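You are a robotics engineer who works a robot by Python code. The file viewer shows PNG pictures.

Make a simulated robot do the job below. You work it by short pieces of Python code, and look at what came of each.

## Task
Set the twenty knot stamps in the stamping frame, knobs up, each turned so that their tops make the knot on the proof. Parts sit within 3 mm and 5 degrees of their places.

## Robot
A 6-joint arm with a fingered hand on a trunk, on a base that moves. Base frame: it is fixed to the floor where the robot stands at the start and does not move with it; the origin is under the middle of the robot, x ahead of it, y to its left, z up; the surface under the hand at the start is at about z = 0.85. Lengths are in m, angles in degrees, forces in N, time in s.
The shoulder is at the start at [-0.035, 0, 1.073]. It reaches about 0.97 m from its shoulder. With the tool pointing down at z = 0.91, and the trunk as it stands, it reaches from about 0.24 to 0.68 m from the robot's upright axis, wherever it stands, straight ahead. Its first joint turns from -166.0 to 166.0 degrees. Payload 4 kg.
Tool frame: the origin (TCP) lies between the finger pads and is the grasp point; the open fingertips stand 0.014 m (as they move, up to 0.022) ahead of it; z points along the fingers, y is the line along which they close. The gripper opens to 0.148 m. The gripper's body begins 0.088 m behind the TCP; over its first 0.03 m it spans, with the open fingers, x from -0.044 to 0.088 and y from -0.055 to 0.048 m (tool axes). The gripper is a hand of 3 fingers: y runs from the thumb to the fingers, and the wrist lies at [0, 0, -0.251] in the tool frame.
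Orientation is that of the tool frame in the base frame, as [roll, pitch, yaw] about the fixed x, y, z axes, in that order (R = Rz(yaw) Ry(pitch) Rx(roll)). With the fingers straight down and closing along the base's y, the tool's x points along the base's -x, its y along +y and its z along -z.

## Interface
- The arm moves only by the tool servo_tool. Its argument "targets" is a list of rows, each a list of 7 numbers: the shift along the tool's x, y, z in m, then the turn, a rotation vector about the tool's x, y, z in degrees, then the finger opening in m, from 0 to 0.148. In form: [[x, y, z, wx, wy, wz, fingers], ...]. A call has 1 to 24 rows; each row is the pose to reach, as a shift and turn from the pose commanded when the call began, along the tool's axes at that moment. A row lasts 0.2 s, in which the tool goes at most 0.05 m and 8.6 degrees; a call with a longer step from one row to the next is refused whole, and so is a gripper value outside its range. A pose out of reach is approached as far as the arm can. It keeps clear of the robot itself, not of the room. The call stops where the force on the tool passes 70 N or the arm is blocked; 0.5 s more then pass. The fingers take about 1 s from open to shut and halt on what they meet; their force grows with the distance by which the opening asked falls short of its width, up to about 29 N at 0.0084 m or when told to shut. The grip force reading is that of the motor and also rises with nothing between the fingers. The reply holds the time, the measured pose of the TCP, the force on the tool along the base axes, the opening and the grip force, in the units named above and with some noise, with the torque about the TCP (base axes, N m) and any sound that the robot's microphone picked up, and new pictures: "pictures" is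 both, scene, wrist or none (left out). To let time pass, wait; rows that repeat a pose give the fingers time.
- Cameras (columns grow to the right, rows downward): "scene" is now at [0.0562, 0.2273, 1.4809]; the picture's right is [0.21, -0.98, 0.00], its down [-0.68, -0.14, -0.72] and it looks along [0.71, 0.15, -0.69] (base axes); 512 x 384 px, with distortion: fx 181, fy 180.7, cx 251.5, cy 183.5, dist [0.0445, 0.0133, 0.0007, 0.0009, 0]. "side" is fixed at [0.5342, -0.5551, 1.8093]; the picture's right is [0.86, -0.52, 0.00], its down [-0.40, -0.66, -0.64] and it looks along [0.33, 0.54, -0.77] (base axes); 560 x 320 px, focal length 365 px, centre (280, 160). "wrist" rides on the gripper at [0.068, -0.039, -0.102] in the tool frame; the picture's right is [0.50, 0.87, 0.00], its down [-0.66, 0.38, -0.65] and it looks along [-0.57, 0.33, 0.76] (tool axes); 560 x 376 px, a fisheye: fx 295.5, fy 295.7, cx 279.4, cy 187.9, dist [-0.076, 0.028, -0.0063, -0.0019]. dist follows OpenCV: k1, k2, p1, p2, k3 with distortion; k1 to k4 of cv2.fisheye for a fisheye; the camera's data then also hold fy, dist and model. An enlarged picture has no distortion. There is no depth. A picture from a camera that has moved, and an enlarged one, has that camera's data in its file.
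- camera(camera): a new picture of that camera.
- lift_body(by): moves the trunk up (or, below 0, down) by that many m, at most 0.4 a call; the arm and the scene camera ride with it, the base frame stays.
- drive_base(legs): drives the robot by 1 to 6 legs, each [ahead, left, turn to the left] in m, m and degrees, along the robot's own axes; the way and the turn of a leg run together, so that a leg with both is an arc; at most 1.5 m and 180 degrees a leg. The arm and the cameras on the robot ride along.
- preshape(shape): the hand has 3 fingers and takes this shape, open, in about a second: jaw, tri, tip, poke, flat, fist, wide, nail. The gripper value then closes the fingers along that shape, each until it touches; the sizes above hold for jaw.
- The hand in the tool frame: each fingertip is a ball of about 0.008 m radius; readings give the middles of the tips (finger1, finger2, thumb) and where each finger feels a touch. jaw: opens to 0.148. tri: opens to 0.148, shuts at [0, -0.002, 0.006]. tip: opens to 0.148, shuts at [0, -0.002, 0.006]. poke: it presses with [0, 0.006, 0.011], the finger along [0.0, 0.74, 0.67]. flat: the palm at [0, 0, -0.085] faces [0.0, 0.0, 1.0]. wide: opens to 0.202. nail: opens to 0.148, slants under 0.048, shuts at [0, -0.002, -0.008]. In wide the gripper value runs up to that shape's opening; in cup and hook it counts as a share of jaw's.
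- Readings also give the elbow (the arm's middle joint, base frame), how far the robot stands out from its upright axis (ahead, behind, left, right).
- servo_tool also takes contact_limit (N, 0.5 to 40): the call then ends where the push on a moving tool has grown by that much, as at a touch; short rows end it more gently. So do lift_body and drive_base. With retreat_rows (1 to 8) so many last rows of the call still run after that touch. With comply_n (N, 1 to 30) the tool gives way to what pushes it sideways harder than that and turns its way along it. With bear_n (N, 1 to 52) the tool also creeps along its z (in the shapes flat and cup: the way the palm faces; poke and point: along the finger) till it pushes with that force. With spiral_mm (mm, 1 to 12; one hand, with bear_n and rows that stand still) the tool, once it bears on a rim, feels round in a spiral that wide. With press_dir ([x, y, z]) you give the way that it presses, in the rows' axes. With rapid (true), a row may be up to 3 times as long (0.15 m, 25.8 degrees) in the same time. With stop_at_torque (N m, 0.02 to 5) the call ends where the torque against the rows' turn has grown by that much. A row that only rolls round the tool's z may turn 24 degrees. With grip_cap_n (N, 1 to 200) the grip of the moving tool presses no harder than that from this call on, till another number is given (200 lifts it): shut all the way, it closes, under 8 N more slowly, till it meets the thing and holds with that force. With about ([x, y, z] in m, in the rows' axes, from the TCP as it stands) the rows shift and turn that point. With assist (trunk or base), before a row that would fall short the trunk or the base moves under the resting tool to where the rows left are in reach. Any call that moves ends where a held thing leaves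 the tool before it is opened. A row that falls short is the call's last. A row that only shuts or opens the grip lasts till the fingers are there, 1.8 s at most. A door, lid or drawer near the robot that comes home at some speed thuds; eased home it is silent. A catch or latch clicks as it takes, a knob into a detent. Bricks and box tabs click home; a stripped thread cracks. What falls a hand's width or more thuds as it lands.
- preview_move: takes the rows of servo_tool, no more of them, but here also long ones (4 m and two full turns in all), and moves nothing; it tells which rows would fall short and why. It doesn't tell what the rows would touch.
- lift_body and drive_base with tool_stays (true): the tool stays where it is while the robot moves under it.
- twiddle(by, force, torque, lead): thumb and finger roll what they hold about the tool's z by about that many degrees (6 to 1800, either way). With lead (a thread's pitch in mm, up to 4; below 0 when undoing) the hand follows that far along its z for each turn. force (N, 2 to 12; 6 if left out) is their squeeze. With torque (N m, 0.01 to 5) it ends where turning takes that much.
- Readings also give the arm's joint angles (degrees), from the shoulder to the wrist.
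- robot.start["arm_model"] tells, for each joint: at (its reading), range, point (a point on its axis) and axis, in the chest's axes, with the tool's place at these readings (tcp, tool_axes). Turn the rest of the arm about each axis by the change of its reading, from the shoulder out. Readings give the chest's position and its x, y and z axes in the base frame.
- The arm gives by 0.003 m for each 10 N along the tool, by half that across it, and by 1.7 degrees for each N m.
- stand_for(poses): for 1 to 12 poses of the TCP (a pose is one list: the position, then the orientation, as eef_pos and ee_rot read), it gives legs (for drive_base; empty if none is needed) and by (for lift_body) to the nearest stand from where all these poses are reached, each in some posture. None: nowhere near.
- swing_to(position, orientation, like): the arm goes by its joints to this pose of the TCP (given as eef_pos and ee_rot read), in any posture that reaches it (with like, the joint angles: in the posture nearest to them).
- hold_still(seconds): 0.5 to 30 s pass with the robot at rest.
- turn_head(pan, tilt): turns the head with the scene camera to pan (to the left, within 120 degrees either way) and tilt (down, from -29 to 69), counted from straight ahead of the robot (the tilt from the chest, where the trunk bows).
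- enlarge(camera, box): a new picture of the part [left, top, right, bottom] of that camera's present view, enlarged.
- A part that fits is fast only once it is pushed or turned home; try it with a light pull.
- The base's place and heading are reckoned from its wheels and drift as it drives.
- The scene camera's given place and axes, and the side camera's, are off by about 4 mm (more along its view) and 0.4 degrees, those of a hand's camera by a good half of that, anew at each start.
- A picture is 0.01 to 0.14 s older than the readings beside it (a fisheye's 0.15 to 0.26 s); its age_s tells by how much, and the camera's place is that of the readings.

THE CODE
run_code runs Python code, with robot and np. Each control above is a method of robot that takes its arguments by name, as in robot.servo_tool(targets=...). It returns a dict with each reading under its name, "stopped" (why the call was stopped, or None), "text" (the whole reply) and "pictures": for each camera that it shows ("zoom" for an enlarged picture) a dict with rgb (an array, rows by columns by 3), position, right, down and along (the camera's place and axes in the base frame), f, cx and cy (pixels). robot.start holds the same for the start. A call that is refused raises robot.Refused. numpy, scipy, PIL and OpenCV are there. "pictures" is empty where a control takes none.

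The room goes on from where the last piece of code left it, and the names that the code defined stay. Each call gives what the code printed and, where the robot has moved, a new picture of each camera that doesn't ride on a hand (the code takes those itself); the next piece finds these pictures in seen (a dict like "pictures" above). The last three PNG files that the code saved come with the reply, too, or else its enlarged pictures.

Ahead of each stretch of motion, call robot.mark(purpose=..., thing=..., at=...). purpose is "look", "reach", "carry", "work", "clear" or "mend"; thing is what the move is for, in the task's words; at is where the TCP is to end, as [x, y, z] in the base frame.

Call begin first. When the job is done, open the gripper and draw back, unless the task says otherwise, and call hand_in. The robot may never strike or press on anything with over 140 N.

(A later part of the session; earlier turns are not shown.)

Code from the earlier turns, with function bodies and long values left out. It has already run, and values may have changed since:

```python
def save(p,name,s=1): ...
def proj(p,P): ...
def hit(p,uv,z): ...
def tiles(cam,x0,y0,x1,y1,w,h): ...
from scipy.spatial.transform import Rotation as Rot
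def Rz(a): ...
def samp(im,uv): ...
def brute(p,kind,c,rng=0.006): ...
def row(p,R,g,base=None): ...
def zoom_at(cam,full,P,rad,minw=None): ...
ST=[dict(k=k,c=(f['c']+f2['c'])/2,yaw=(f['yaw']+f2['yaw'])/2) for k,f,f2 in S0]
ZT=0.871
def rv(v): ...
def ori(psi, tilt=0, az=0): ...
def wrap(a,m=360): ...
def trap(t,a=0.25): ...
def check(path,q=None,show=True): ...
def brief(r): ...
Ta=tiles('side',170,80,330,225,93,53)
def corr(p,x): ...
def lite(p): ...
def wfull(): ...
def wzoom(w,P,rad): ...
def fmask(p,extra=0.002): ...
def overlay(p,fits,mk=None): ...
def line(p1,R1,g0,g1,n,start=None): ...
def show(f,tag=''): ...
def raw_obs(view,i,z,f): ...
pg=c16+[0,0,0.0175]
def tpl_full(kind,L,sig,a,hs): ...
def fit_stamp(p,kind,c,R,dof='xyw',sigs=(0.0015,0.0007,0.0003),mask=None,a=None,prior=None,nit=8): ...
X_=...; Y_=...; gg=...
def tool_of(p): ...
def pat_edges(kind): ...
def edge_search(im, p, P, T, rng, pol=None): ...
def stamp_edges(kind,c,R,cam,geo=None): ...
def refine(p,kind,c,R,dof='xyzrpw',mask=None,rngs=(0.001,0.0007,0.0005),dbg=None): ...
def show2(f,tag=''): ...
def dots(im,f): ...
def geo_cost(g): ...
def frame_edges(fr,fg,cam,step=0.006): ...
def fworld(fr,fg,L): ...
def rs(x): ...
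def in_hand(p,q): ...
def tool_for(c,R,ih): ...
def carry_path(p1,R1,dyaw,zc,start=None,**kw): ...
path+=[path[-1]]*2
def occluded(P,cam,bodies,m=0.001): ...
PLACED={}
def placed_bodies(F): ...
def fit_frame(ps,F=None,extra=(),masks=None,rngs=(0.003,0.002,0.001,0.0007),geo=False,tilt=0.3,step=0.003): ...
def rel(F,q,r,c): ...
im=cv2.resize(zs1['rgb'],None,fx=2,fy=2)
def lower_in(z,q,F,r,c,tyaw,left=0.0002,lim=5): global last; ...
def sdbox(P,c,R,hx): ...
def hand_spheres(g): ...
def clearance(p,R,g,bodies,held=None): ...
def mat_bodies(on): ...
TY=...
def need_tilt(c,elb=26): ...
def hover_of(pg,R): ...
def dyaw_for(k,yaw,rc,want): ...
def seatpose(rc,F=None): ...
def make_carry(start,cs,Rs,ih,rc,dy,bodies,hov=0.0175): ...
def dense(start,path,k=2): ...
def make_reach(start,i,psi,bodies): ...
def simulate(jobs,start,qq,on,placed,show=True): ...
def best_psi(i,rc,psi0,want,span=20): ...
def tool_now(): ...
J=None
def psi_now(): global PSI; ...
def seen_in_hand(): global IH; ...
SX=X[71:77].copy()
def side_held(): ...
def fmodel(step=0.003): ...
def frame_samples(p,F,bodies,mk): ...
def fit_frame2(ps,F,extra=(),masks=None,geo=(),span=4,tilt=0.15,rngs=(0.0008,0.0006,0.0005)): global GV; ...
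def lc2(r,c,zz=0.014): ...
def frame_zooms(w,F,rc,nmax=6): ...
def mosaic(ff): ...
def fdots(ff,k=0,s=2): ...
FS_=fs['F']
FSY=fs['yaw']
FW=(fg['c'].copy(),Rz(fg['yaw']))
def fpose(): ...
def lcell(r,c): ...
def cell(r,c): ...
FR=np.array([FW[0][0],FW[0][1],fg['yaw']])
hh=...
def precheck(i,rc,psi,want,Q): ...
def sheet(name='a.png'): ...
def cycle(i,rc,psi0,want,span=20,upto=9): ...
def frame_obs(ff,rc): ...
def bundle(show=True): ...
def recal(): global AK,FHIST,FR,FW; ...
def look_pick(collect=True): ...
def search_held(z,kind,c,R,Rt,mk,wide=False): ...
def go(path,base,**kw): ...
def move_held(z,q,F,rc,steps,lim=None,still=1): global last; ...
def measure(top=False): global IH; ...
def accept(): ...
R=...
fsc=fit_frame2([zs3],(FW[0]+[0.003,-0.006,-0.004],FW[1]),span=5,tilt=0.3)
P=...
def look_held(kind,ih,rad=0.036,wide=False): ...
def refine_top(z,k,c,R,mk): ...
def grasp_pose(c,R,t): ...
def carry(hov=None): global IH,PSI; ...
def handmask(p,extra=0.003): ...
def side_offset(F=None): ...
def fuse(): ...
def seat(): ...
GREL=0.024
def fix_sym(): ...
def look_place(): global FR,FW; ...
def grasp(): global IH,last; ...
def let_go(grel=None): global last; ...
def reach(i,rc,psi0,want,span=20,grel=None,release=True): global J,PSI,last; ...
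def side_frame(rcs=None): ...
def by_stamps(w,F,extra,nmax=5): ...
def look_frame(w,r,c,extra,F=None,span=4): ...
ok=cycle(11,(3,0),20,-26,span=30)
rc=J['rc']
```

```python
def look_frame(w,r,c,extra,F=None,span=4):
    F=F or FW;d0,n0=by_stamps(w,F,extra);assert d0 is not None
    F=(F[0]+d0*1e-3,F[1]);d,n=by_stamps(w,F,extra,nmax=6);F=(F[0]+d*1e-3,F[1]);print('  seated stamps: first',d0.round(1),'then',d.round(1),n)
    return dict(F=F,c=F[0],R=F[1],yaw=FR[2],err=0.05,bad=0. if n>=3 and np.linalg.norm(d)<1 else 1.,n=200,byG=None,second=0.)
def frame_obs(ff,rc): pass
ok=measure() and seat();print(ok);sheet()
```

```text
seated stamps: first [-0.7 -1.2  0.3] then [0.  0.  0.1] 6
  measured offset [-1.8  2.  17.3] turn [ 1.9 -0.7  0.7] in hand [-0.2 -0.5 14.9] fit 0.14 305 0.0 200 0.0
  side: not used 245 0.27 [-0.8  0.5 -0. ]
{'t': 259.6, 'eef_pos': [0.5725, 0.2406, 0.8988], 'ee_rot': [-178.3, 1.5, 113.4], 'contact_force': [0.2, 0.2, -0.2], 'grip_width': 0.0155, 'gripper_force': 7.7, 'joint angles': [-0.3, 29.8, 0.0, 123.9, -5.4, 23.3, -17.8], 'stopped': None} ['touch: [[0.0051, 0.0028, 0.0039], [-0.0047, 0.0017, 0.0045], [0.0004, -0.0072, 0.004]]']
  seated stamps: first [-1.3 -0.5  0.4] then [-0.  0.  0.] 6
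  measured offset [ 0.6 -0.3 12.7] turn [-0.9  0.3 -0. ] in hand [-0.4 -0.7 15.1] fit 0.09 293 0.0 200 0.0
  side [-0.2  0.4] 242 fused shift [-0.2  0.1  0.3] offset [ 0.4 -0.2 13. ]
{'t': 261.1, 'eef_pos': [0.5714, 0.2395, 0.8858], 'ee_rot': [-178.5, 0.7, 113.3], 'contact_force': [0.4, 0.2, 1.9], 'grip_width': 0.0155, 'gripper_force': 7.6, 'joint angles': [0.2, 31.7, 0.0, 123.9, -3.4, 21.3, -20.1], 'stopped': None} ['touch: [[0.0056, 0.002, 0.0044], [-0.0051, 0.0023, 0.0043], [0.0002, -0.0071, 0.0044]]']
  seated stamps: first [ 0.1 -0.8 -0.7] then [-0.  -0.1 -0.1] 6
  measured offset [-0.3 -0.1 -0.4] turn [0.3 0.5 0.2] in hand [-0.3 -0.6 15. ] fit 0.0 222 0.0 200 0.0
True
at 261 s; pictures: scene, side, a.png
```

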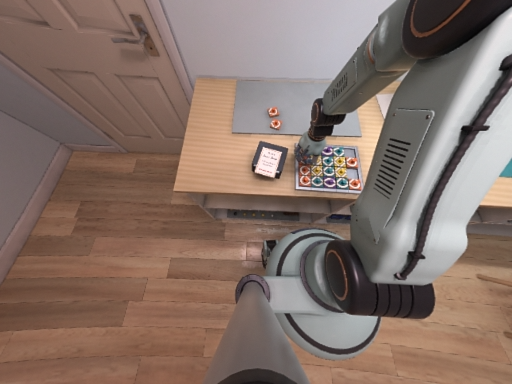

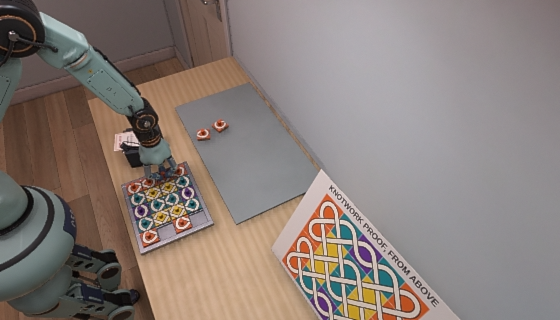

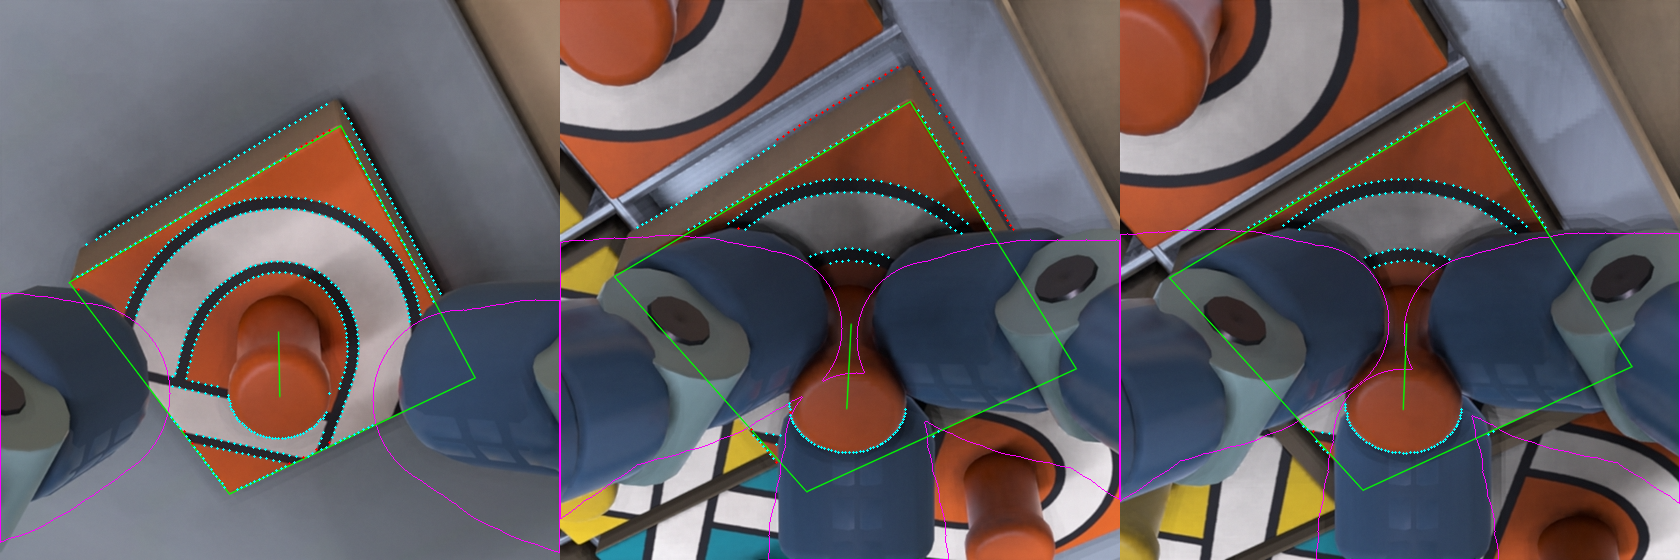

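```python
ok=cycle(15,(0,4),-80,17,span=24);sheet('c.png')
if ok: print(cycle(12,(2,4),-100,71,span=30))
save(J['side'],'b.png',1.6)
```

```text
JOB 15 (0, 4) psi -56 clear pick/place/path 20.3 5.6 10 ik True True 9 [ 25.  38. 109.   4.  30. -79.]
pick fit: d [ 0.5  0.  -0.6] dyaw -0.2 err 7 0.0 0.039 0.04 555
side check [((1, 0), [-0.5, -0.2], 0.2, 0.0)]
{'t': 267.2, 'eef_pos': [0.7551, 0.3497, 0.89], 'ee_rot': [179.8, 0.0, 124.0], 'contact_force': [-0.1, -0.5, -0.6], 'grip_width': 0.0082, 'gripper_force': 6.7, 'joint angles': [-9.8, 49.1, 0.0, 82.4, -0.9, 44.2, -23.4], 'stopped': None} ['touch: [[0.0052, 0.0034, 0.0062], [-0.0046, 0.0034, 0.0058], [0.0014, -0.0063, 0.0056]]']
[[0.01, 0.0059, 0.006], [-0.0102, 0.0051, 0.0067], [-0.0003, -0.0123, 0.0063]]
held [0.7564 0.3476 0.8714] yaw -112.55 lean [ 0.1 -0.1] err 0.056 bad 0.01 276 sd [0.02 0.02 0.03 0.07 0.04 0.05]
  in hand [-0.5  0.3 17.6]
carry dy 18 clear 16 ik True 14 q6 -81.0 -23.0 step 8.0
{'t': 270.5, 'eef_pos': [0.6049, 0.0446, 0.9085], 'ee_rot': [-179.8, 0.3, 142.1], 'contact_force': [0.3, 0.4, -0.1], 'grip_width': 0.0089, 'gripper_force': 7.3, 'joint angles': [25.1, 34.9, 0.0, 110.0, 3.0, 31.1, -79.5], 'stopped': None} ['touch: [[0.0068, 0.0022, 0.0057], [-0.005, 0.0038, 0.0051], [0.0008, -0.0057, 0.0054]]']
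held [0.6054 0.044  0.8926] yaw -92.94 lean [ 1.7 -1.3] err 0.057 bad 0.02 268 sd [0.02 0.02 0.03 0.09 0.03 0.06]
  in hand [-0.1  0.4 16.5]
  seated stamps: first [0.4 0.5 0.2] then [-0.  0.  0.] 6
frame d [0.4 0.5 0.2] yaw -4.12 err 0.05 0.0 None 2nd 0.0 
  offset [-1.5  0.1 21.1] turn [1.2 1.7 1.2]
  side: not used 281 0.26 [-1.   0.4 -0. ]
{'t': 272.1, 'eef_pos': [0.6055, 0.0452, 0.8882], 'ee_rot': [179.8, 2.2, 140.8], 'contact_force': [1.5, -1.1, 1.1], 'grip_width': 0.0086, 'gripper_force': 7.9, 'joint angles': [24.8, 36.9, 0.0, 111.4, 3.3, 25.7, -78.3], 'stopped': None} ['touch: [[0.0051, 0.003, 0.0049], [-0.005, 0.0029, 0.0053], [0.0004, -0.0062, 0.0049]]']
  seated stamps: first [ 0.4  0.2 -0.8] then [ 0.   0.  -0.2] 5
  measured offset [-0.1  0.9  3.2] turn [ -2.4 -10.7  -0.1] in hand [-0.4  0.2 13.8] fit 0.17 217 0.0 200 0.0
HALT at stage 4
at 272 s; pictures: scene, side, a.png, c.png, b.png
```

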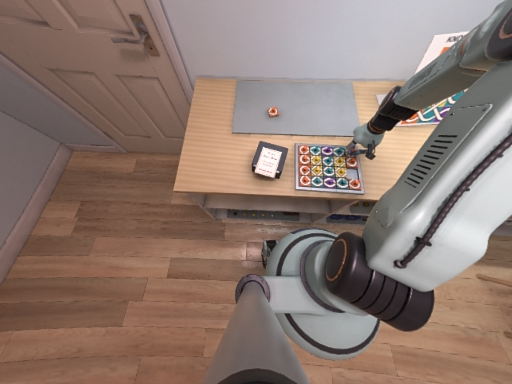

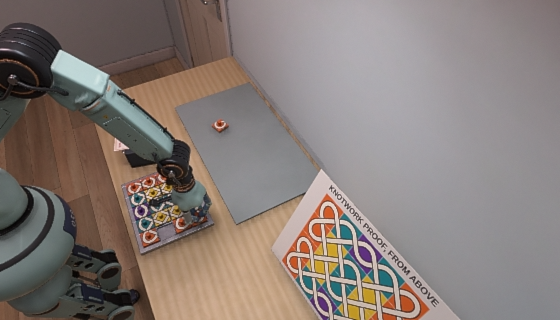

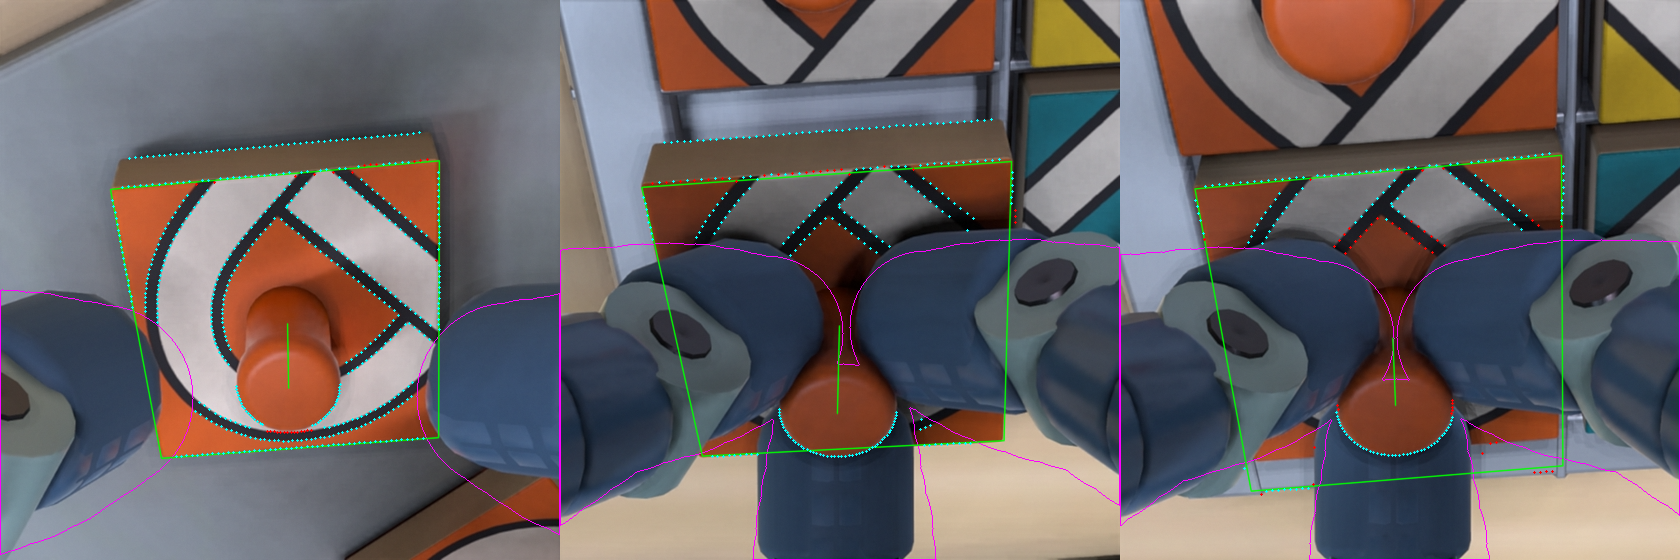

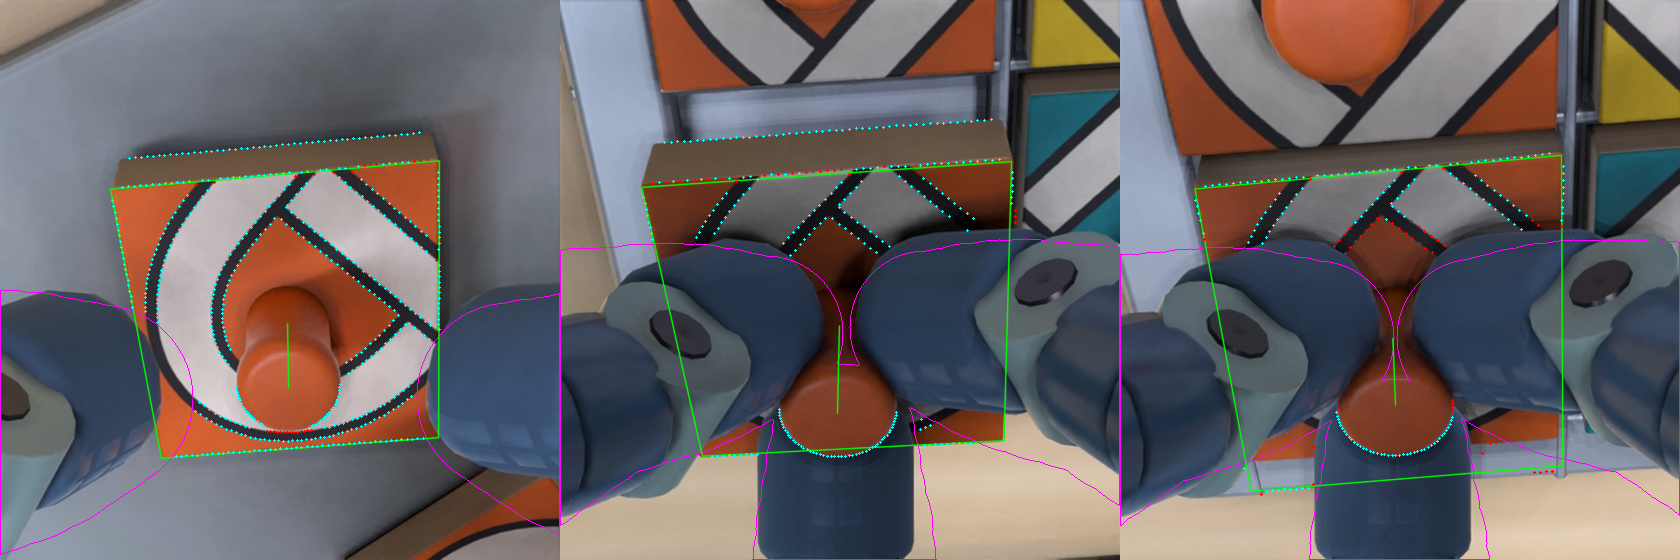

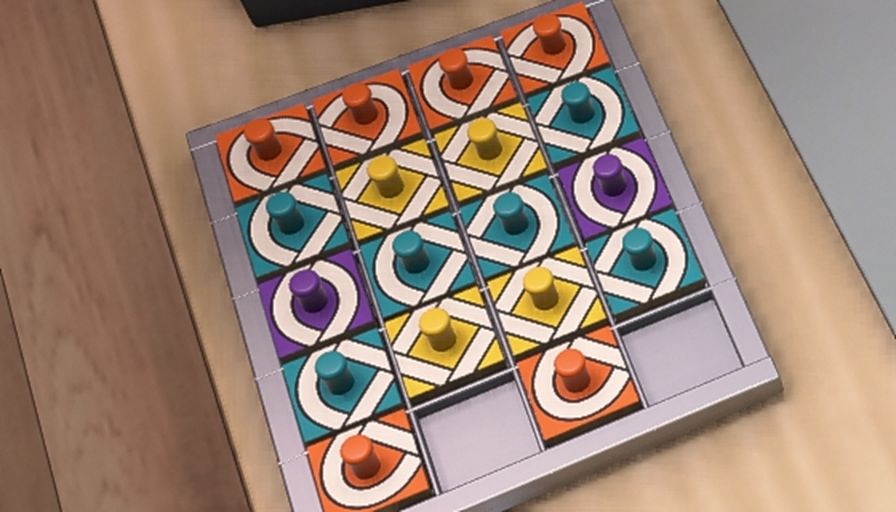

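```python
F=J['F'];z=J['z'];rc=J['rc'];mk=fmask(z,0.001);c=F[0]+F[1]@lcell(*rc);f=fit_stamp(z,'O',c,F[1]@Rz(TY[rc]),mask=mk);q=refine_top(z,'O',z['position']+(f['c']-z['position'])*1.01,f['R'],mk);show2(q)
J['q']=q;J['rel']=rel(F,dict(c=q['c'],R=q['R']@Rz(-TY[rc])),*rc);print(J['rel']);save(dots(overlay(z,[q],mk),q),'a.png',1.2)
sd=corr(robot.camera(camera='side')['pictures']['side'],SX);save(zoom_at('side',sd,cell(0,4),0.055),'b.png',2)
sc0=robot.camera(camera='scene')['pictures']['scene'];save(zoom_at('scene',sc0,cell(0,4),0.07),'c.png',1.6)
```

```text
[0.6067 0.0444 0.871 ] yaw -94.63 lean [-0.5  2.3] err 0.064 bad 0.1 224 sd [0.02 0.02 0.03 0.09 0.04 0.07]
(array([-0.0003063 ,  0.00067341,  0.00066594]), array([-2.27134778, -0.66358763, -0.50452693]))
at 272 s; pictures: a.png, b.png, c.png
```

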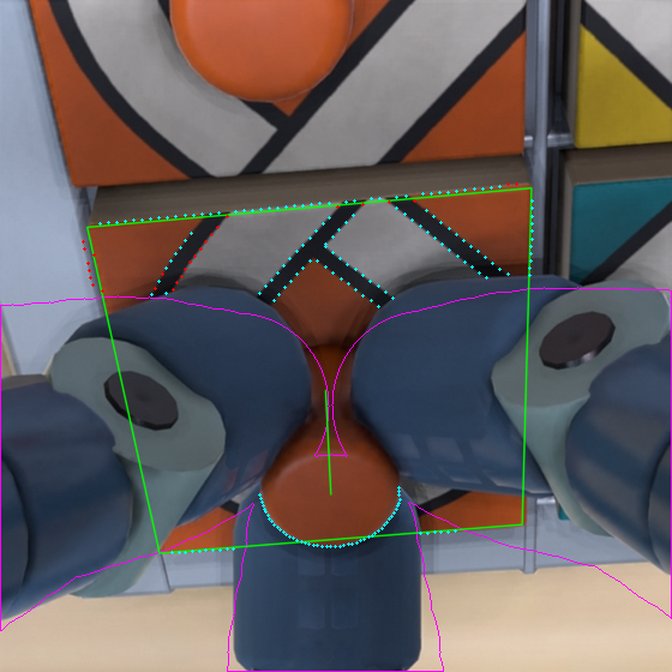

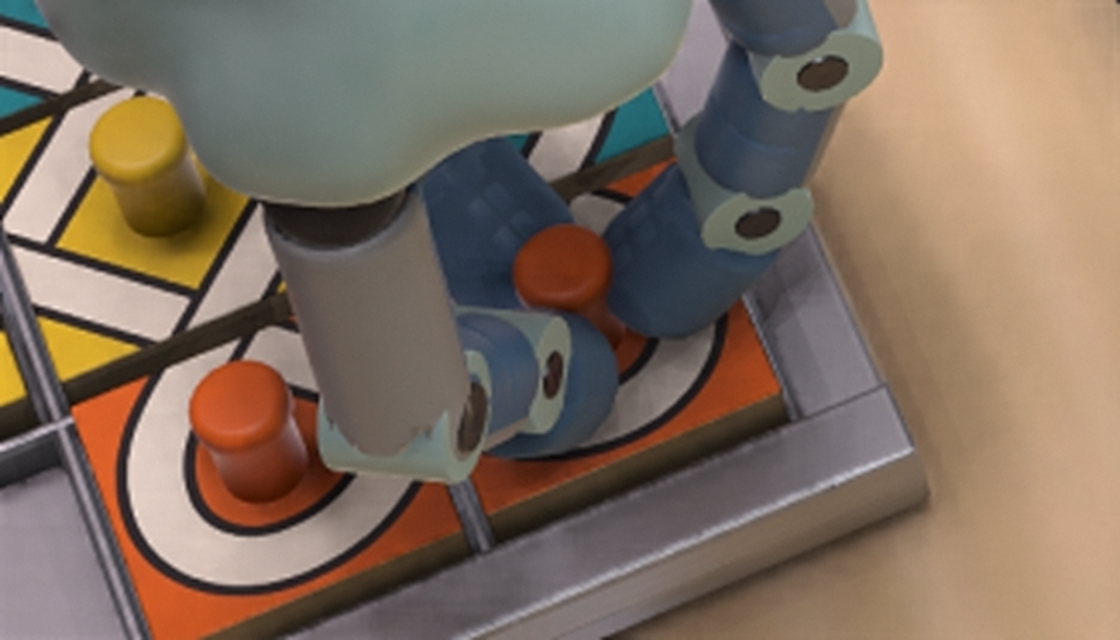

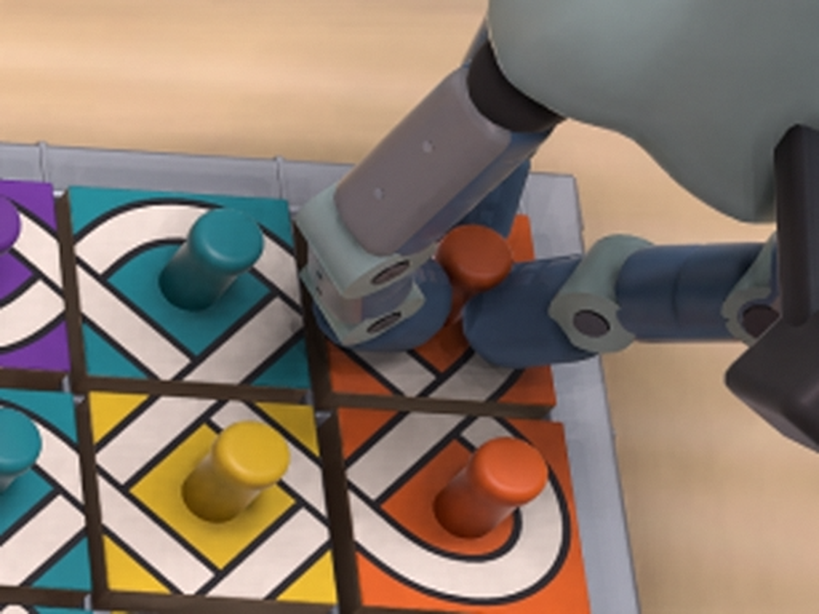

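```python
assert accept()
print(cycle(12,(2,4),-80,71,span=30));save(J['side'],'b.png',1.6)
```

```text
JOB 12 (2, 4) psi -76 clear pick/place/path 104.6 6.1 19 ik True True 13 [  30.   31.  127.    6.   19. -121.]
pick fit: d [-0.6  0.8  1.3] dyaw -0.2 err 7 0.01 0.036 0.02 524
side check [((0, 4), [-0.4, -0.3], 0.2, 0.0)]
{'t': 279.2, 'eef_pos': [0.8269, 0.3576, 0.8895], 'ee_rot': [179.9, -0.1, 104.1], 'contact_force': [0.0, 0.1, -0.2], 'grip_width': 0.0155, 'gripper_force': 0.0, 'joint angles': [-9.5, 60.0, 0.0, 58.7, -0.7, 57.2, -4.1], 'stopped': None} []
[[0.0157, 0.0086, 0.0065], [-0.0051, 0.0033, 0.0058], [0.0004, -0.0181, 0.0048]]
held [0.8218 0.3593 0.872 ] yaw -163.38 lean [-0.   6.6] err 0.096 bad 0.17 201 sd [0.02 0.02 0.04 0.07 0.06 0.05]
  in hand [ 3.3 -4.4 19. ]
HALT at stage 2
False
at 279 s; pictures: scene, side, a.png, b.png
```

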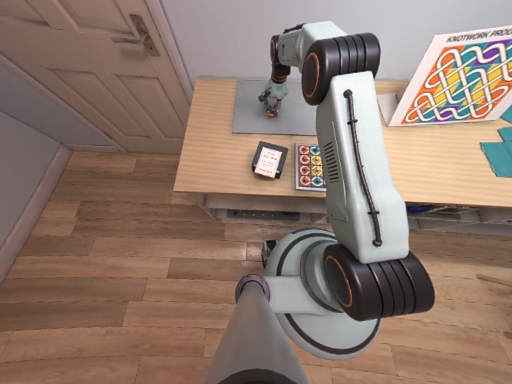

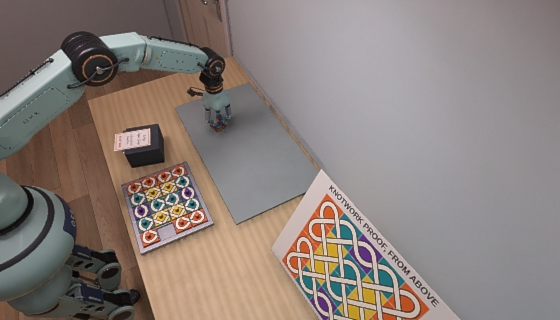

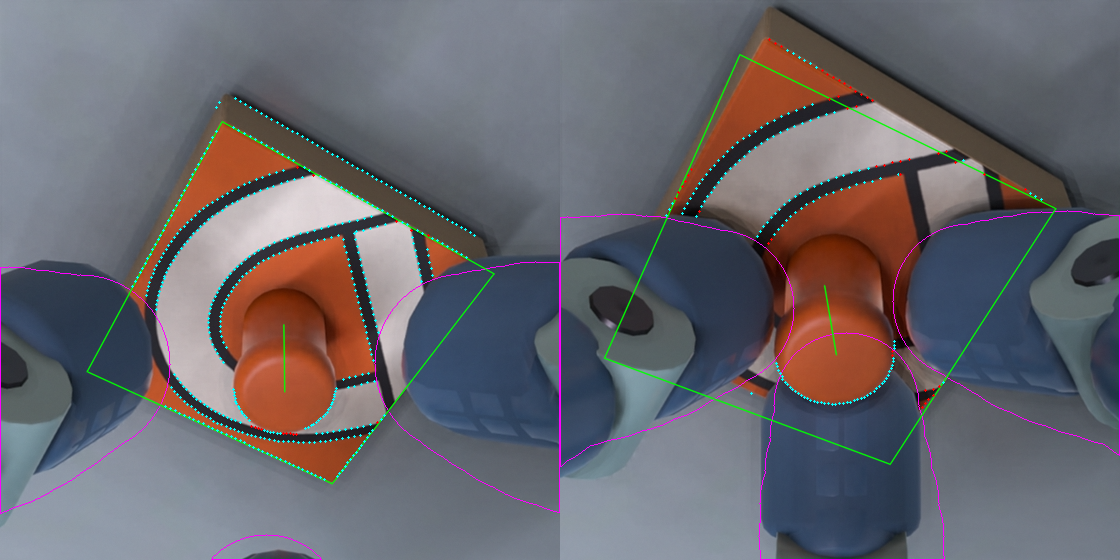

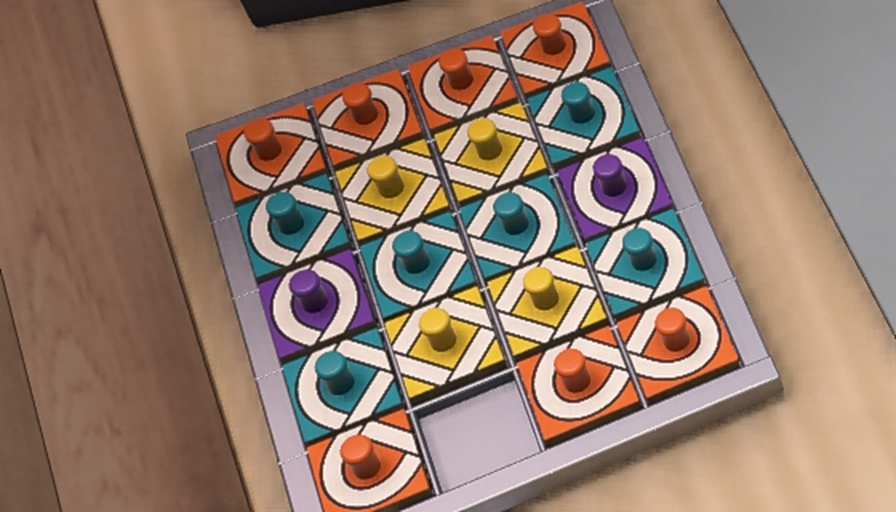

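```python
last=robot.servo_tool(targets=[[0,0,0,0,0,0,0.0]]*3);brief(last);print(last['fingertips'])
Rr=J['R'];IH=(np.array([0.003,-0.002,0.0175]),Rr.T@Rz(-165));print(seen_in_hand());sheet()
```

```text
{'t': 280.4, 'eef_pos': [0.8269, 0.3576, 0.8895], 'ee_rot': [-180.0, -0.1, 104.1], 'contact_force': [0.2, -0.4, -0.1], 'grip_width': 0.0013, 'gripper_force': 0.0, 'joint angles': [-9.5, 60.0, 0.0, 58.7, -0.7, 57.2, -4.1], 'stopped': None} []
[[0.0095, 0.0061, 0.0057], [-0.0033, 0.0015, 0.006], [-0.0005, -0.0112, 0.006]]
held [0.8294 0.3646 0.8608] yaw -171.67 lean [ -7.8 -17.2] err 0.066 bad 0.13 146 sd [0.04 0.03 0.15 0.09 0.12 0.06]
  in hand [ 6.5  4.2 30.2]
True
at 280 s; pictures: scene, side, a.png
```

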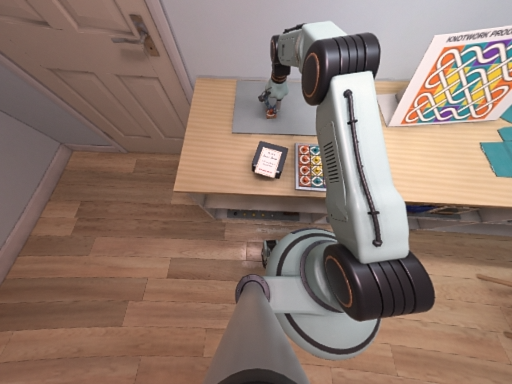

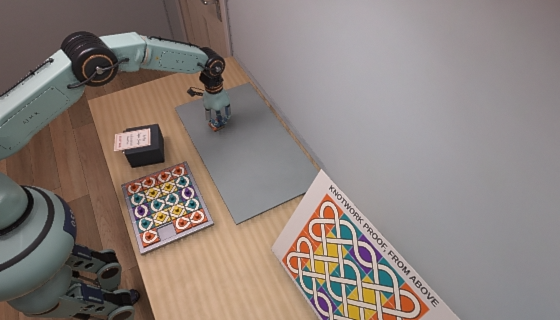

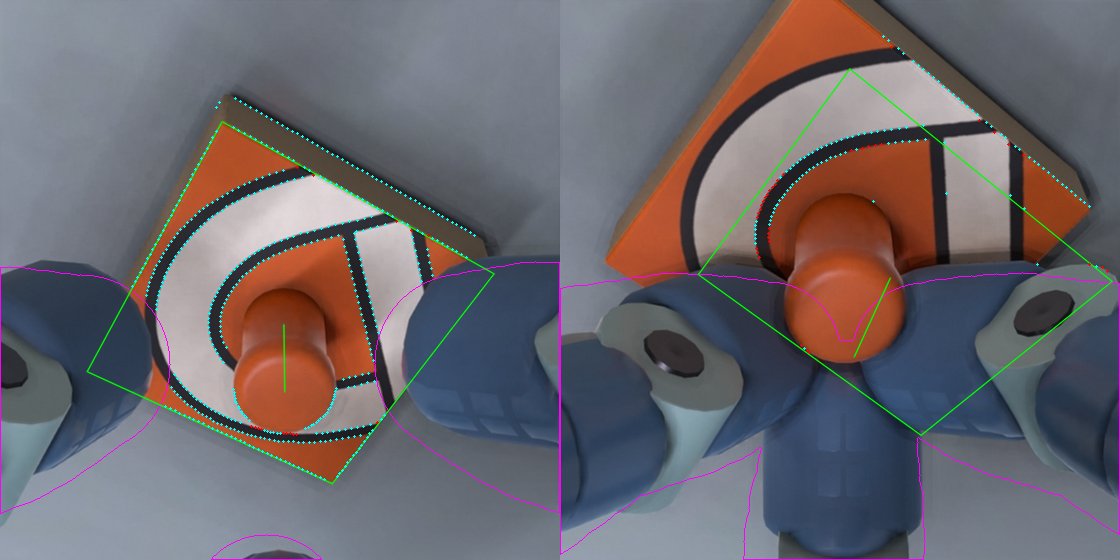

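```python
w=wfull();t,Rt=tool_now();c0=hit(J['z'],proj(J['z'],J['q']['c'])*0+[[283,232]],ZT)[0];z=wzoom(w,c0,0.04);mk=fmask(z,0.001)
best=None
for yaw in (-165,-175,-185):
    f=fit_stamp(z,'O',c0,Rz(yaw),mask=mk,sigs=(0.0025,0.0015,0.0007,0.0003));show(f)
    if best is None or f['bad']<best['bad']: best=f
q=refine(z,'O',best['c'],best['R'],'xyw',mask=mk);show2(q);print('from TCP',((q['c']-t)*1e3).round(1));save(dots(overlay(z,[q],mk),q),'b.png')
assert q['bad']<0.2
ST[12]['c']=np.r_[q['c'][:2],ZT];ST[12]['yaw']=q['yaw'];R=J['R'];pg=grasp_pose(ST[12]['c'],R,0)
robot.mark(purpose='mend',thing='orange knot stamp that slipped from the closing fingers',at=list(pg))
path=[(t,Rt,0.036),(t+(pg-t)*0.3+[0,0,0.002],R,0.036),(t+(pg-t)*0.8+[0,0,0.003],R,0.036),(pg+[0,0,0.003],R,0.036),(pg+[0,0,0.003],R,0.036)]
go(path,(t,Rt));brief(last);print(last['fingertips']);print(look_pick(False));J.pop('im2');sheet()
```

```text
[0.8157 0.3689 0.8716] yaw -174.8 n [0. 0.] a 24.25 err 8 0.06 7353 130
 [0.8157 0.3689 0.8716] yaw -174.8 n [0. 0.] a 24.25 err 8 0.06 7353 130
 [0.8157 0.3689 0.8716] yaw -174.8 n [0. 0.] a 24.25 err 8 0.05 7352 130
 [0.8156 0.3688 0.8716] yaw -174.72 lean [0. 0.] err 0.139 bad 0.21 487 sd [0.   0.   0.02]
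from TCP [-11.2  11.6 -19.4]
Traceback (most recent call last):
  File "code76", line 8, in <module>
    assert q['bad']<0.2
           ^^^^^^^^^^^^
AssertionError
at 280 s; pictures: b.png
```

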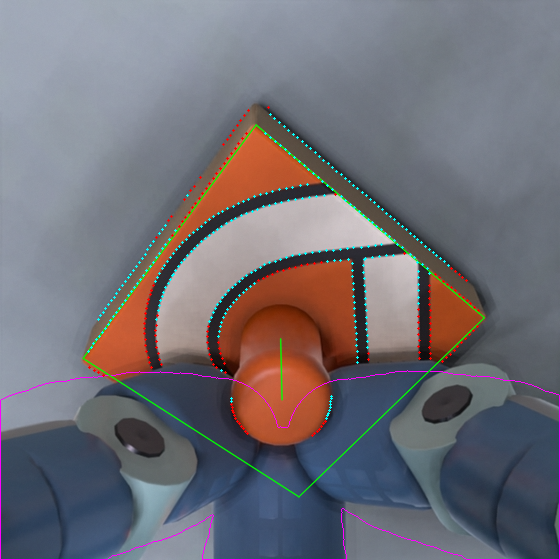

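```python
q=refine(z,'O',best['c'],best['R'],'xyzw',mask=mk);show2(q);print('from TCP',((q['c']-t)*1e3).round(1));assert q['bad']<0.2
ST[12]['c']=np.r_[q['c'][:2],ZT];ST[12]['yaw']=q['yaw'];R=J['R'];pg=grasp_pose(q['c'],R,0)
robot.mark(purpose='mend',thing='orange knot stamp that slipped from the closing fingers',at=list(pg))
path=[(t,Rt,0.036),(t+(pg-t)*0.3+[0,0,0.002],R,0.036),(t+(pg-t)*0.8+[0,0,0.003],R,0.036),(pg+[0,0,0.003],R,0.036),(pg+[0,0,0.003],R,0.036)]
go(path,(t,Rt));brief(last);print(last['fingertips']);print(look_pick(False));J.pop('im2');sheet();t,Rt=tool_now();print(((J['q']['c']-t)*1e3).round(1))
```

```text
[0.8151 0.3693 0.8737] yaw -174.3 lean [0. 0.] err 0.04 bad 0.01 499 sd [0.01 0.01 0.02 0.02]
from TCP [-11.8  12.1 -17.3]
{'t': 282.2, 'eef_pos': [0.8148, 0.3703, 0.8926], 'ee_rot': [180.0, -0.1, 103.8], 'contact_force': [0.7, 0.0, -0.3], 'grip_width': 0.036, 'gripper_force': 0.1, 'joint angles': [-10.7, 57.8, 0.0, 62.6, -0.8, 55.4, -2.3], 'stopped': None} []
[[0.0222, 0.0135, 0.0057], [-0.0219, 0.0133, 0.0054], [0.0002, -0.0259, 0.0057]]
pick fit: d [0.1 0.2 1. ] dyaw 0.0 err 7 0.0 0.043 0.04 473
True
[  1.1  -0.3 -21.2]
at 282 s; pictures: scene, side, a.png
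```

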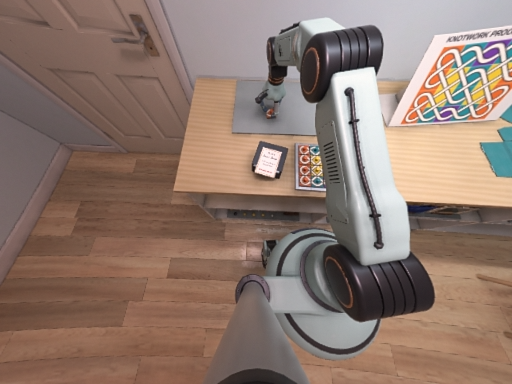

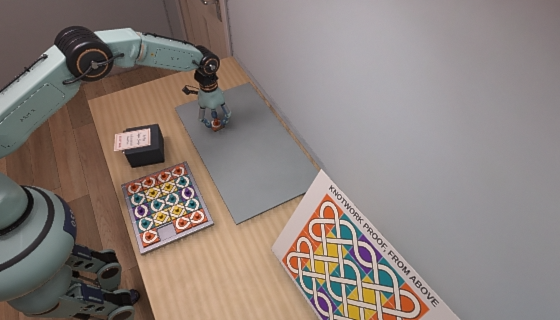

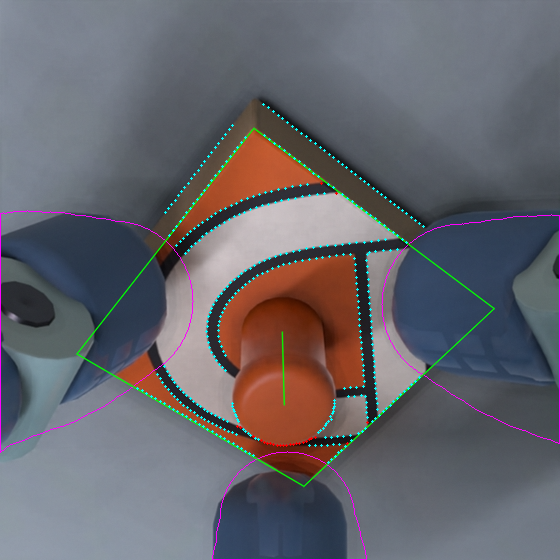

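```python
q=J['q'];t,Rt=tool_of(J['z']['raw']);R=ori(-85);J['R']=R;pg=grasp_pose(q['c'],R,0)+[0,0,0.0005]
path=[((t+pg)/2,ori(-80.5),0.032),(pg,R,0.028),(pg,R,0.024),(pg,R,0.020),(pg,R,0.016),(pg,R,0.0),(pg,R,0.0),(pg,R,0.0)]
last=robot.servo_tool(targets=[row(p,Rr,g,(t,Rt)) for p,Rr,g in path],grip_cap_n=9);brief(last);print(last['fingertips']);PSI=-85
IH=(R.T@(q['c']-pg),R.T@q['R']);ok=seen_in_hand() and last['gripper_force']>3 and np.hypot(*IH[0][:2])<0.004
J['want']=80
if ok: ok=carry() and seat()
print(ok);sheet()
```

```text
{'t': 285.3, 'eef_pos': [0.8157, 0.3704, 0.89], 'ee_rot': [-179.9, 0.0, 94.8], 'contact_force': [0.3, -0.4, 0.5], 'grip_width': 0.0112, 'gripper_force': 9.1, 'joint angles': [-10.7, 58.3, 0.0, 62.2, -0.9, 55.3, 6.6], 'stopped': None} ['touch: [[0.0062, 0.002, 0.0041], [-0.0041, 0.0021, 0.0039], [0.0006, -0.0078, 0.0034]]']
[[0.0102, 0.0061, 0.0046], [-0.0087, 0.0044, 0.0055], [0.0005, -0.0116, 0.005]]
held [0.8144 0.3704 0.8743] yaw -172.94 lean [-0.  0.] err 0.041 bad 0.03 280 sd [0.01 0.01 0.03 0.04 0.04 0.03]
  in hand [-0.2 -0.7 16.5]
carry dy 79 clear 19 ik True 17 q6 -119.0 7.0 step 14.0
{'t': 289.3, 'eef_pos': [0.5103, 0.0496, 0.9071], 'ee_rot': [-179.8, -0.6, 173.7], 'contact_force': [-0.2, 1.1, -0.3], 'grip_width': 0.0107, 'gripper_force': 9.3, 'joint angles': [30.1, 28.2, 0.0, 126.3, 4.5, 22.3, -117.7], 'stopped': None} ['touch: [[0.0049, 0.0019, 0.0046], [-0.0046, 0.0027, 0.005], [0.0002, -0.0074, 0.0037]]']
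held [0.5112 0.0482 0.8905] yaw -94.45 lean [-0.1  2.2] err 0.047 bad 0.11 288 sd [0.02 0.01 0.03 0.04 0.04 0.03]
  in hand [-0.3 -1.  16.8]
  seated stamps: first [ 1.2  1.2 -0.1] then [-0. -0.  0.] 5
frame d [ 1.2  1.2 -0.1] yaw -4.12 err 0.05 0.0 None 2nd 0.0 
  offset [ 0.4 -3.3 19.4] turn [-2.2 -0.3 -0.3]
  side [-0.6 -0.2] 222 fused shift [-0.4 -0.3  0.4] offset [ 0.  -3.5 19.8]
{'t': 290.6, 'eef_pos': [0.511, 0.0528, 0.899], 'ee_rot': [178.2, -0.4, 174.1], 'contact_force': [-0.2, 0.3, -0.8], 'grip_width': 0.0107, 'gripper_force': 8.5, 'joint angles': [30.8, 29.6, 0.0, 126.0, 9.3, 22.1, -123.4], 'stopped': None} ['touch: [[0.005, 0.0016, 0.0034], [-0.0045, 0.0028, 0.0053], [-0.0005, -0.0072, 0.0038]]']
  seated stamps: first [ 2.1  1.  -0.5] then [ 0.   0.1 -0.1] 5
  measured offset [-0.1  0.8 10.2] turn [2.  2.8 1.4] in hand [ 0.2 -0.6 17.1] fit 0.06 291 0.0 200 0.0
  side: not used 212 0.28 [ 0.  -0.1  0. ]
{'t': 292.0, 'eef_pos': [0.5105, 0.0523, 0.89], 'ee_rot': [179.9, 2.0, 172.9], 'contact_force': [0.0, -0.8, -0.4], 'grip_width': 0.0112, 'gripper_force': 9.2, 'joint angles': [30.4, 30.2, 0.0, 128.4, 11.0, 16.1, -123.6], 'stopped': None} ['touch: [[0.0041, 0.0017, 0.004], [-0.0053, 0.002, 0.0034], [0.0002, -0.0071, 0.0041]]']
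  seated stamps: first [ 1.   0.8 -1.4] then [-0.   0.1 -0.4] 5
  measured offset [0.3 0.7 1.3] turn [ 0.2 -1.4  0.1] in hand [-0.1 -0.6 17. ] fit 0.05 219 0.0 200 0.0
True
at 292 s; pictures: scene, side, a.png
```

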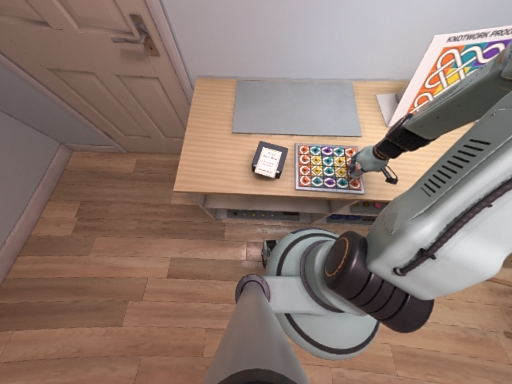

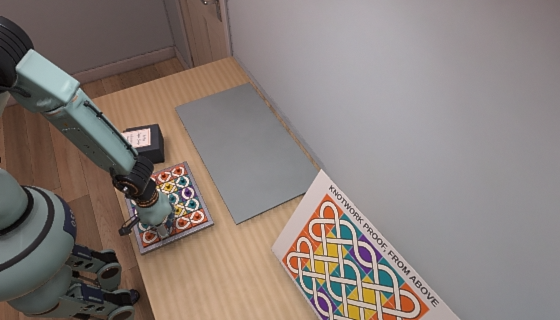

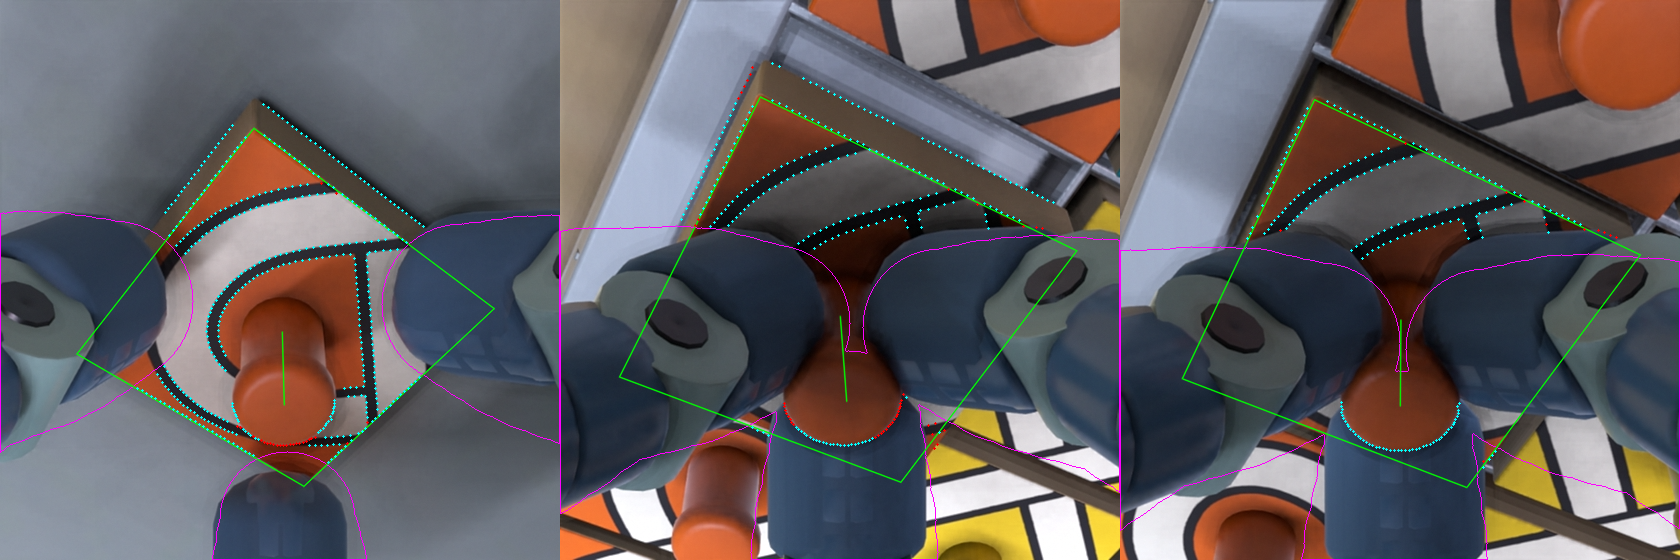

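```python
let_go();t,Rt=tool_now();p1=np.array([0.60,0.30,1.13])
robot.mark(purpose='clear',thing='stamping frame with the finished knot',at=list(p1))
path=[]
for k in range(1,13):
    s=float(trap((k-3)/9));path.append((np.r_[t[:2]+(p1-t)[:2]*s,t[2]+(p1[2]-t[2])*trap(k/10)],rv(Rot.from_matrix(ori(-5)@Rt.T).as_rotvec(degrees=True)*s)@Rt,GREL+(0.148-GREL)*np.clip((k-3)/7,0,1)))
ok,Q=check(path);assert ok;go(path,(t,Rt));brief(last)
Ta=tiles('side',115,155,225,260,93,53);Tb=tiles('scene',290,138,374,201,84,63)
sd=[corr(p,SX) for p in Ta]
sc0=robot.camera(camera='scene')['pictures']['scene'];zsc=zoom_at('scene',sc0,cell(1.5,2),0.16)
# scene camera tied to the frame by its outer edges and the stamps; stereo height of every stamp
PROOF={(0,0):('O',0),(0,1):('T',0),(0,2):('P',0),(0,3):('T',0),(0,4):('O',-90),(1,0):('O',90),(1,1):('Y',0),(1,2):('T',0),(1,3):('Y',0),(1,4):('O',180),
       (2,0):('O',0),(2,1):('Y',0),(2,2):('T',180),(2,3):('Y',0),(2,4):('O',-90),(3,0):('O',90),(3,1):('T',180),(3,2):('P',0),(3,3):('T',180),(3,4):('O',180)}
sfull=corr(robot.camera(camera='side')['pictures']['side'],SX);rows_=[]
for rc,(k,y) in PROOF.items():
    c=FS_[0]+FS_[1]@lcell(*rc);zz=corr(zoom_at('side',sfull,c,0.05),SX);cb,Rb,scb=brute(zz,k,c,0.0);f=fit_stamp(zz,k,c,Rb,sigs=(0.001,0.0005),nit=5)
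    c2=fsc['c']+fsc['R']@lcell(*rc);z2_=zoom_at('scene',sc0,c2,0.06);g=fit_stamp(z2_,k,c2,fsc['R']@Rz(y),sigs=(0.0015,0.0007),nit=5)
    A=np.zeros((3,3));bb=np.zeros(3)
    for P,C in ((fsc['R'].T@(g['c']-fsc['c']),fsc['R'].T@(z2_['position']-fsc['c'])),(FS_[1].T@(f['c']-FS_[0]),FS_[1].T@(zz['position']-FS_[0]))):
        d=(P-C)/np.linalg.norm(P-C);M=np.eye(3)-np.outer(d,d);A+=M;bb+=M@P
    print(rc,k,'offset mm',((np.linalg.solve(A,bb)-lcell(*rc))*1e3).round(1),'turn',round(wrap(f['yaw']-FSY-y,{'O':360,'T':360,'P':180,'Y':90}[k]),1),'misfit',round(f['bad'],2),round(g['bad'],2))
gg=np.arange(-0.105,0.105,0.00025)[::-1];hh=np.arange(-0.13,0.13,0.00025)[::-1];Y_,X_=np.meshgrid(hh,gg)
P=fsc['c']+np.stack([X_.ravel(),Y_.ravel(),np.full(X_.size,0.014)],-1)@fsc['R'].T
im=samp(zsc['rgb'].astype(float),proj(zsc,P)).reshape(X_.shape+(3,)).astype(np.uint8);save(im,'a.png')
save(zoom_at('side',sfull,cell(1.5,2),0.15),'b.png',2);save(robot.enlarge(camera='scene',box=[225,20,512,215])['pictures']['zoom'],'c.png',2)
```

```text
rows 12 ikerr 0.0 qmin [  -7.    4.  109.   -1.   16. -124.] qmax [ 31.  30. 128.  11.  59. -77.] maxstep [6. 5. 4. 2. 6. 7.]
Traceback (most recent call last):
  File "code79", line 7, in <module>
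    ok,Q=check(path);assert ok;go(path,(t,Rt));brief(last)
                               ~~^^^^^^^^^^^^^
  File "code49", line 25, in go
    def go(path,base,**kw): return _go(path+[path[-1]],base,**kw)
                                   ~~~^^^^^^^^^^^^^^^^^^^^^^^^^^^
  File "code39", line 31, in go
    ch=path[a:a+m];last=robot.servo_tool(targets=[row(p,R,g,base) for p,R,g in ch],**kw);base=ch[-1][:2]
                        ~~~~~~~~~~~~~~~~^^^^^^^^^^^^^^^^^^^^^^^^^^^^^^^^^^^^^^^^^^^^^^^^
Refused: row 6 steps farther than a row can; nothing moved
at 293 s; pictures: scene, side
```

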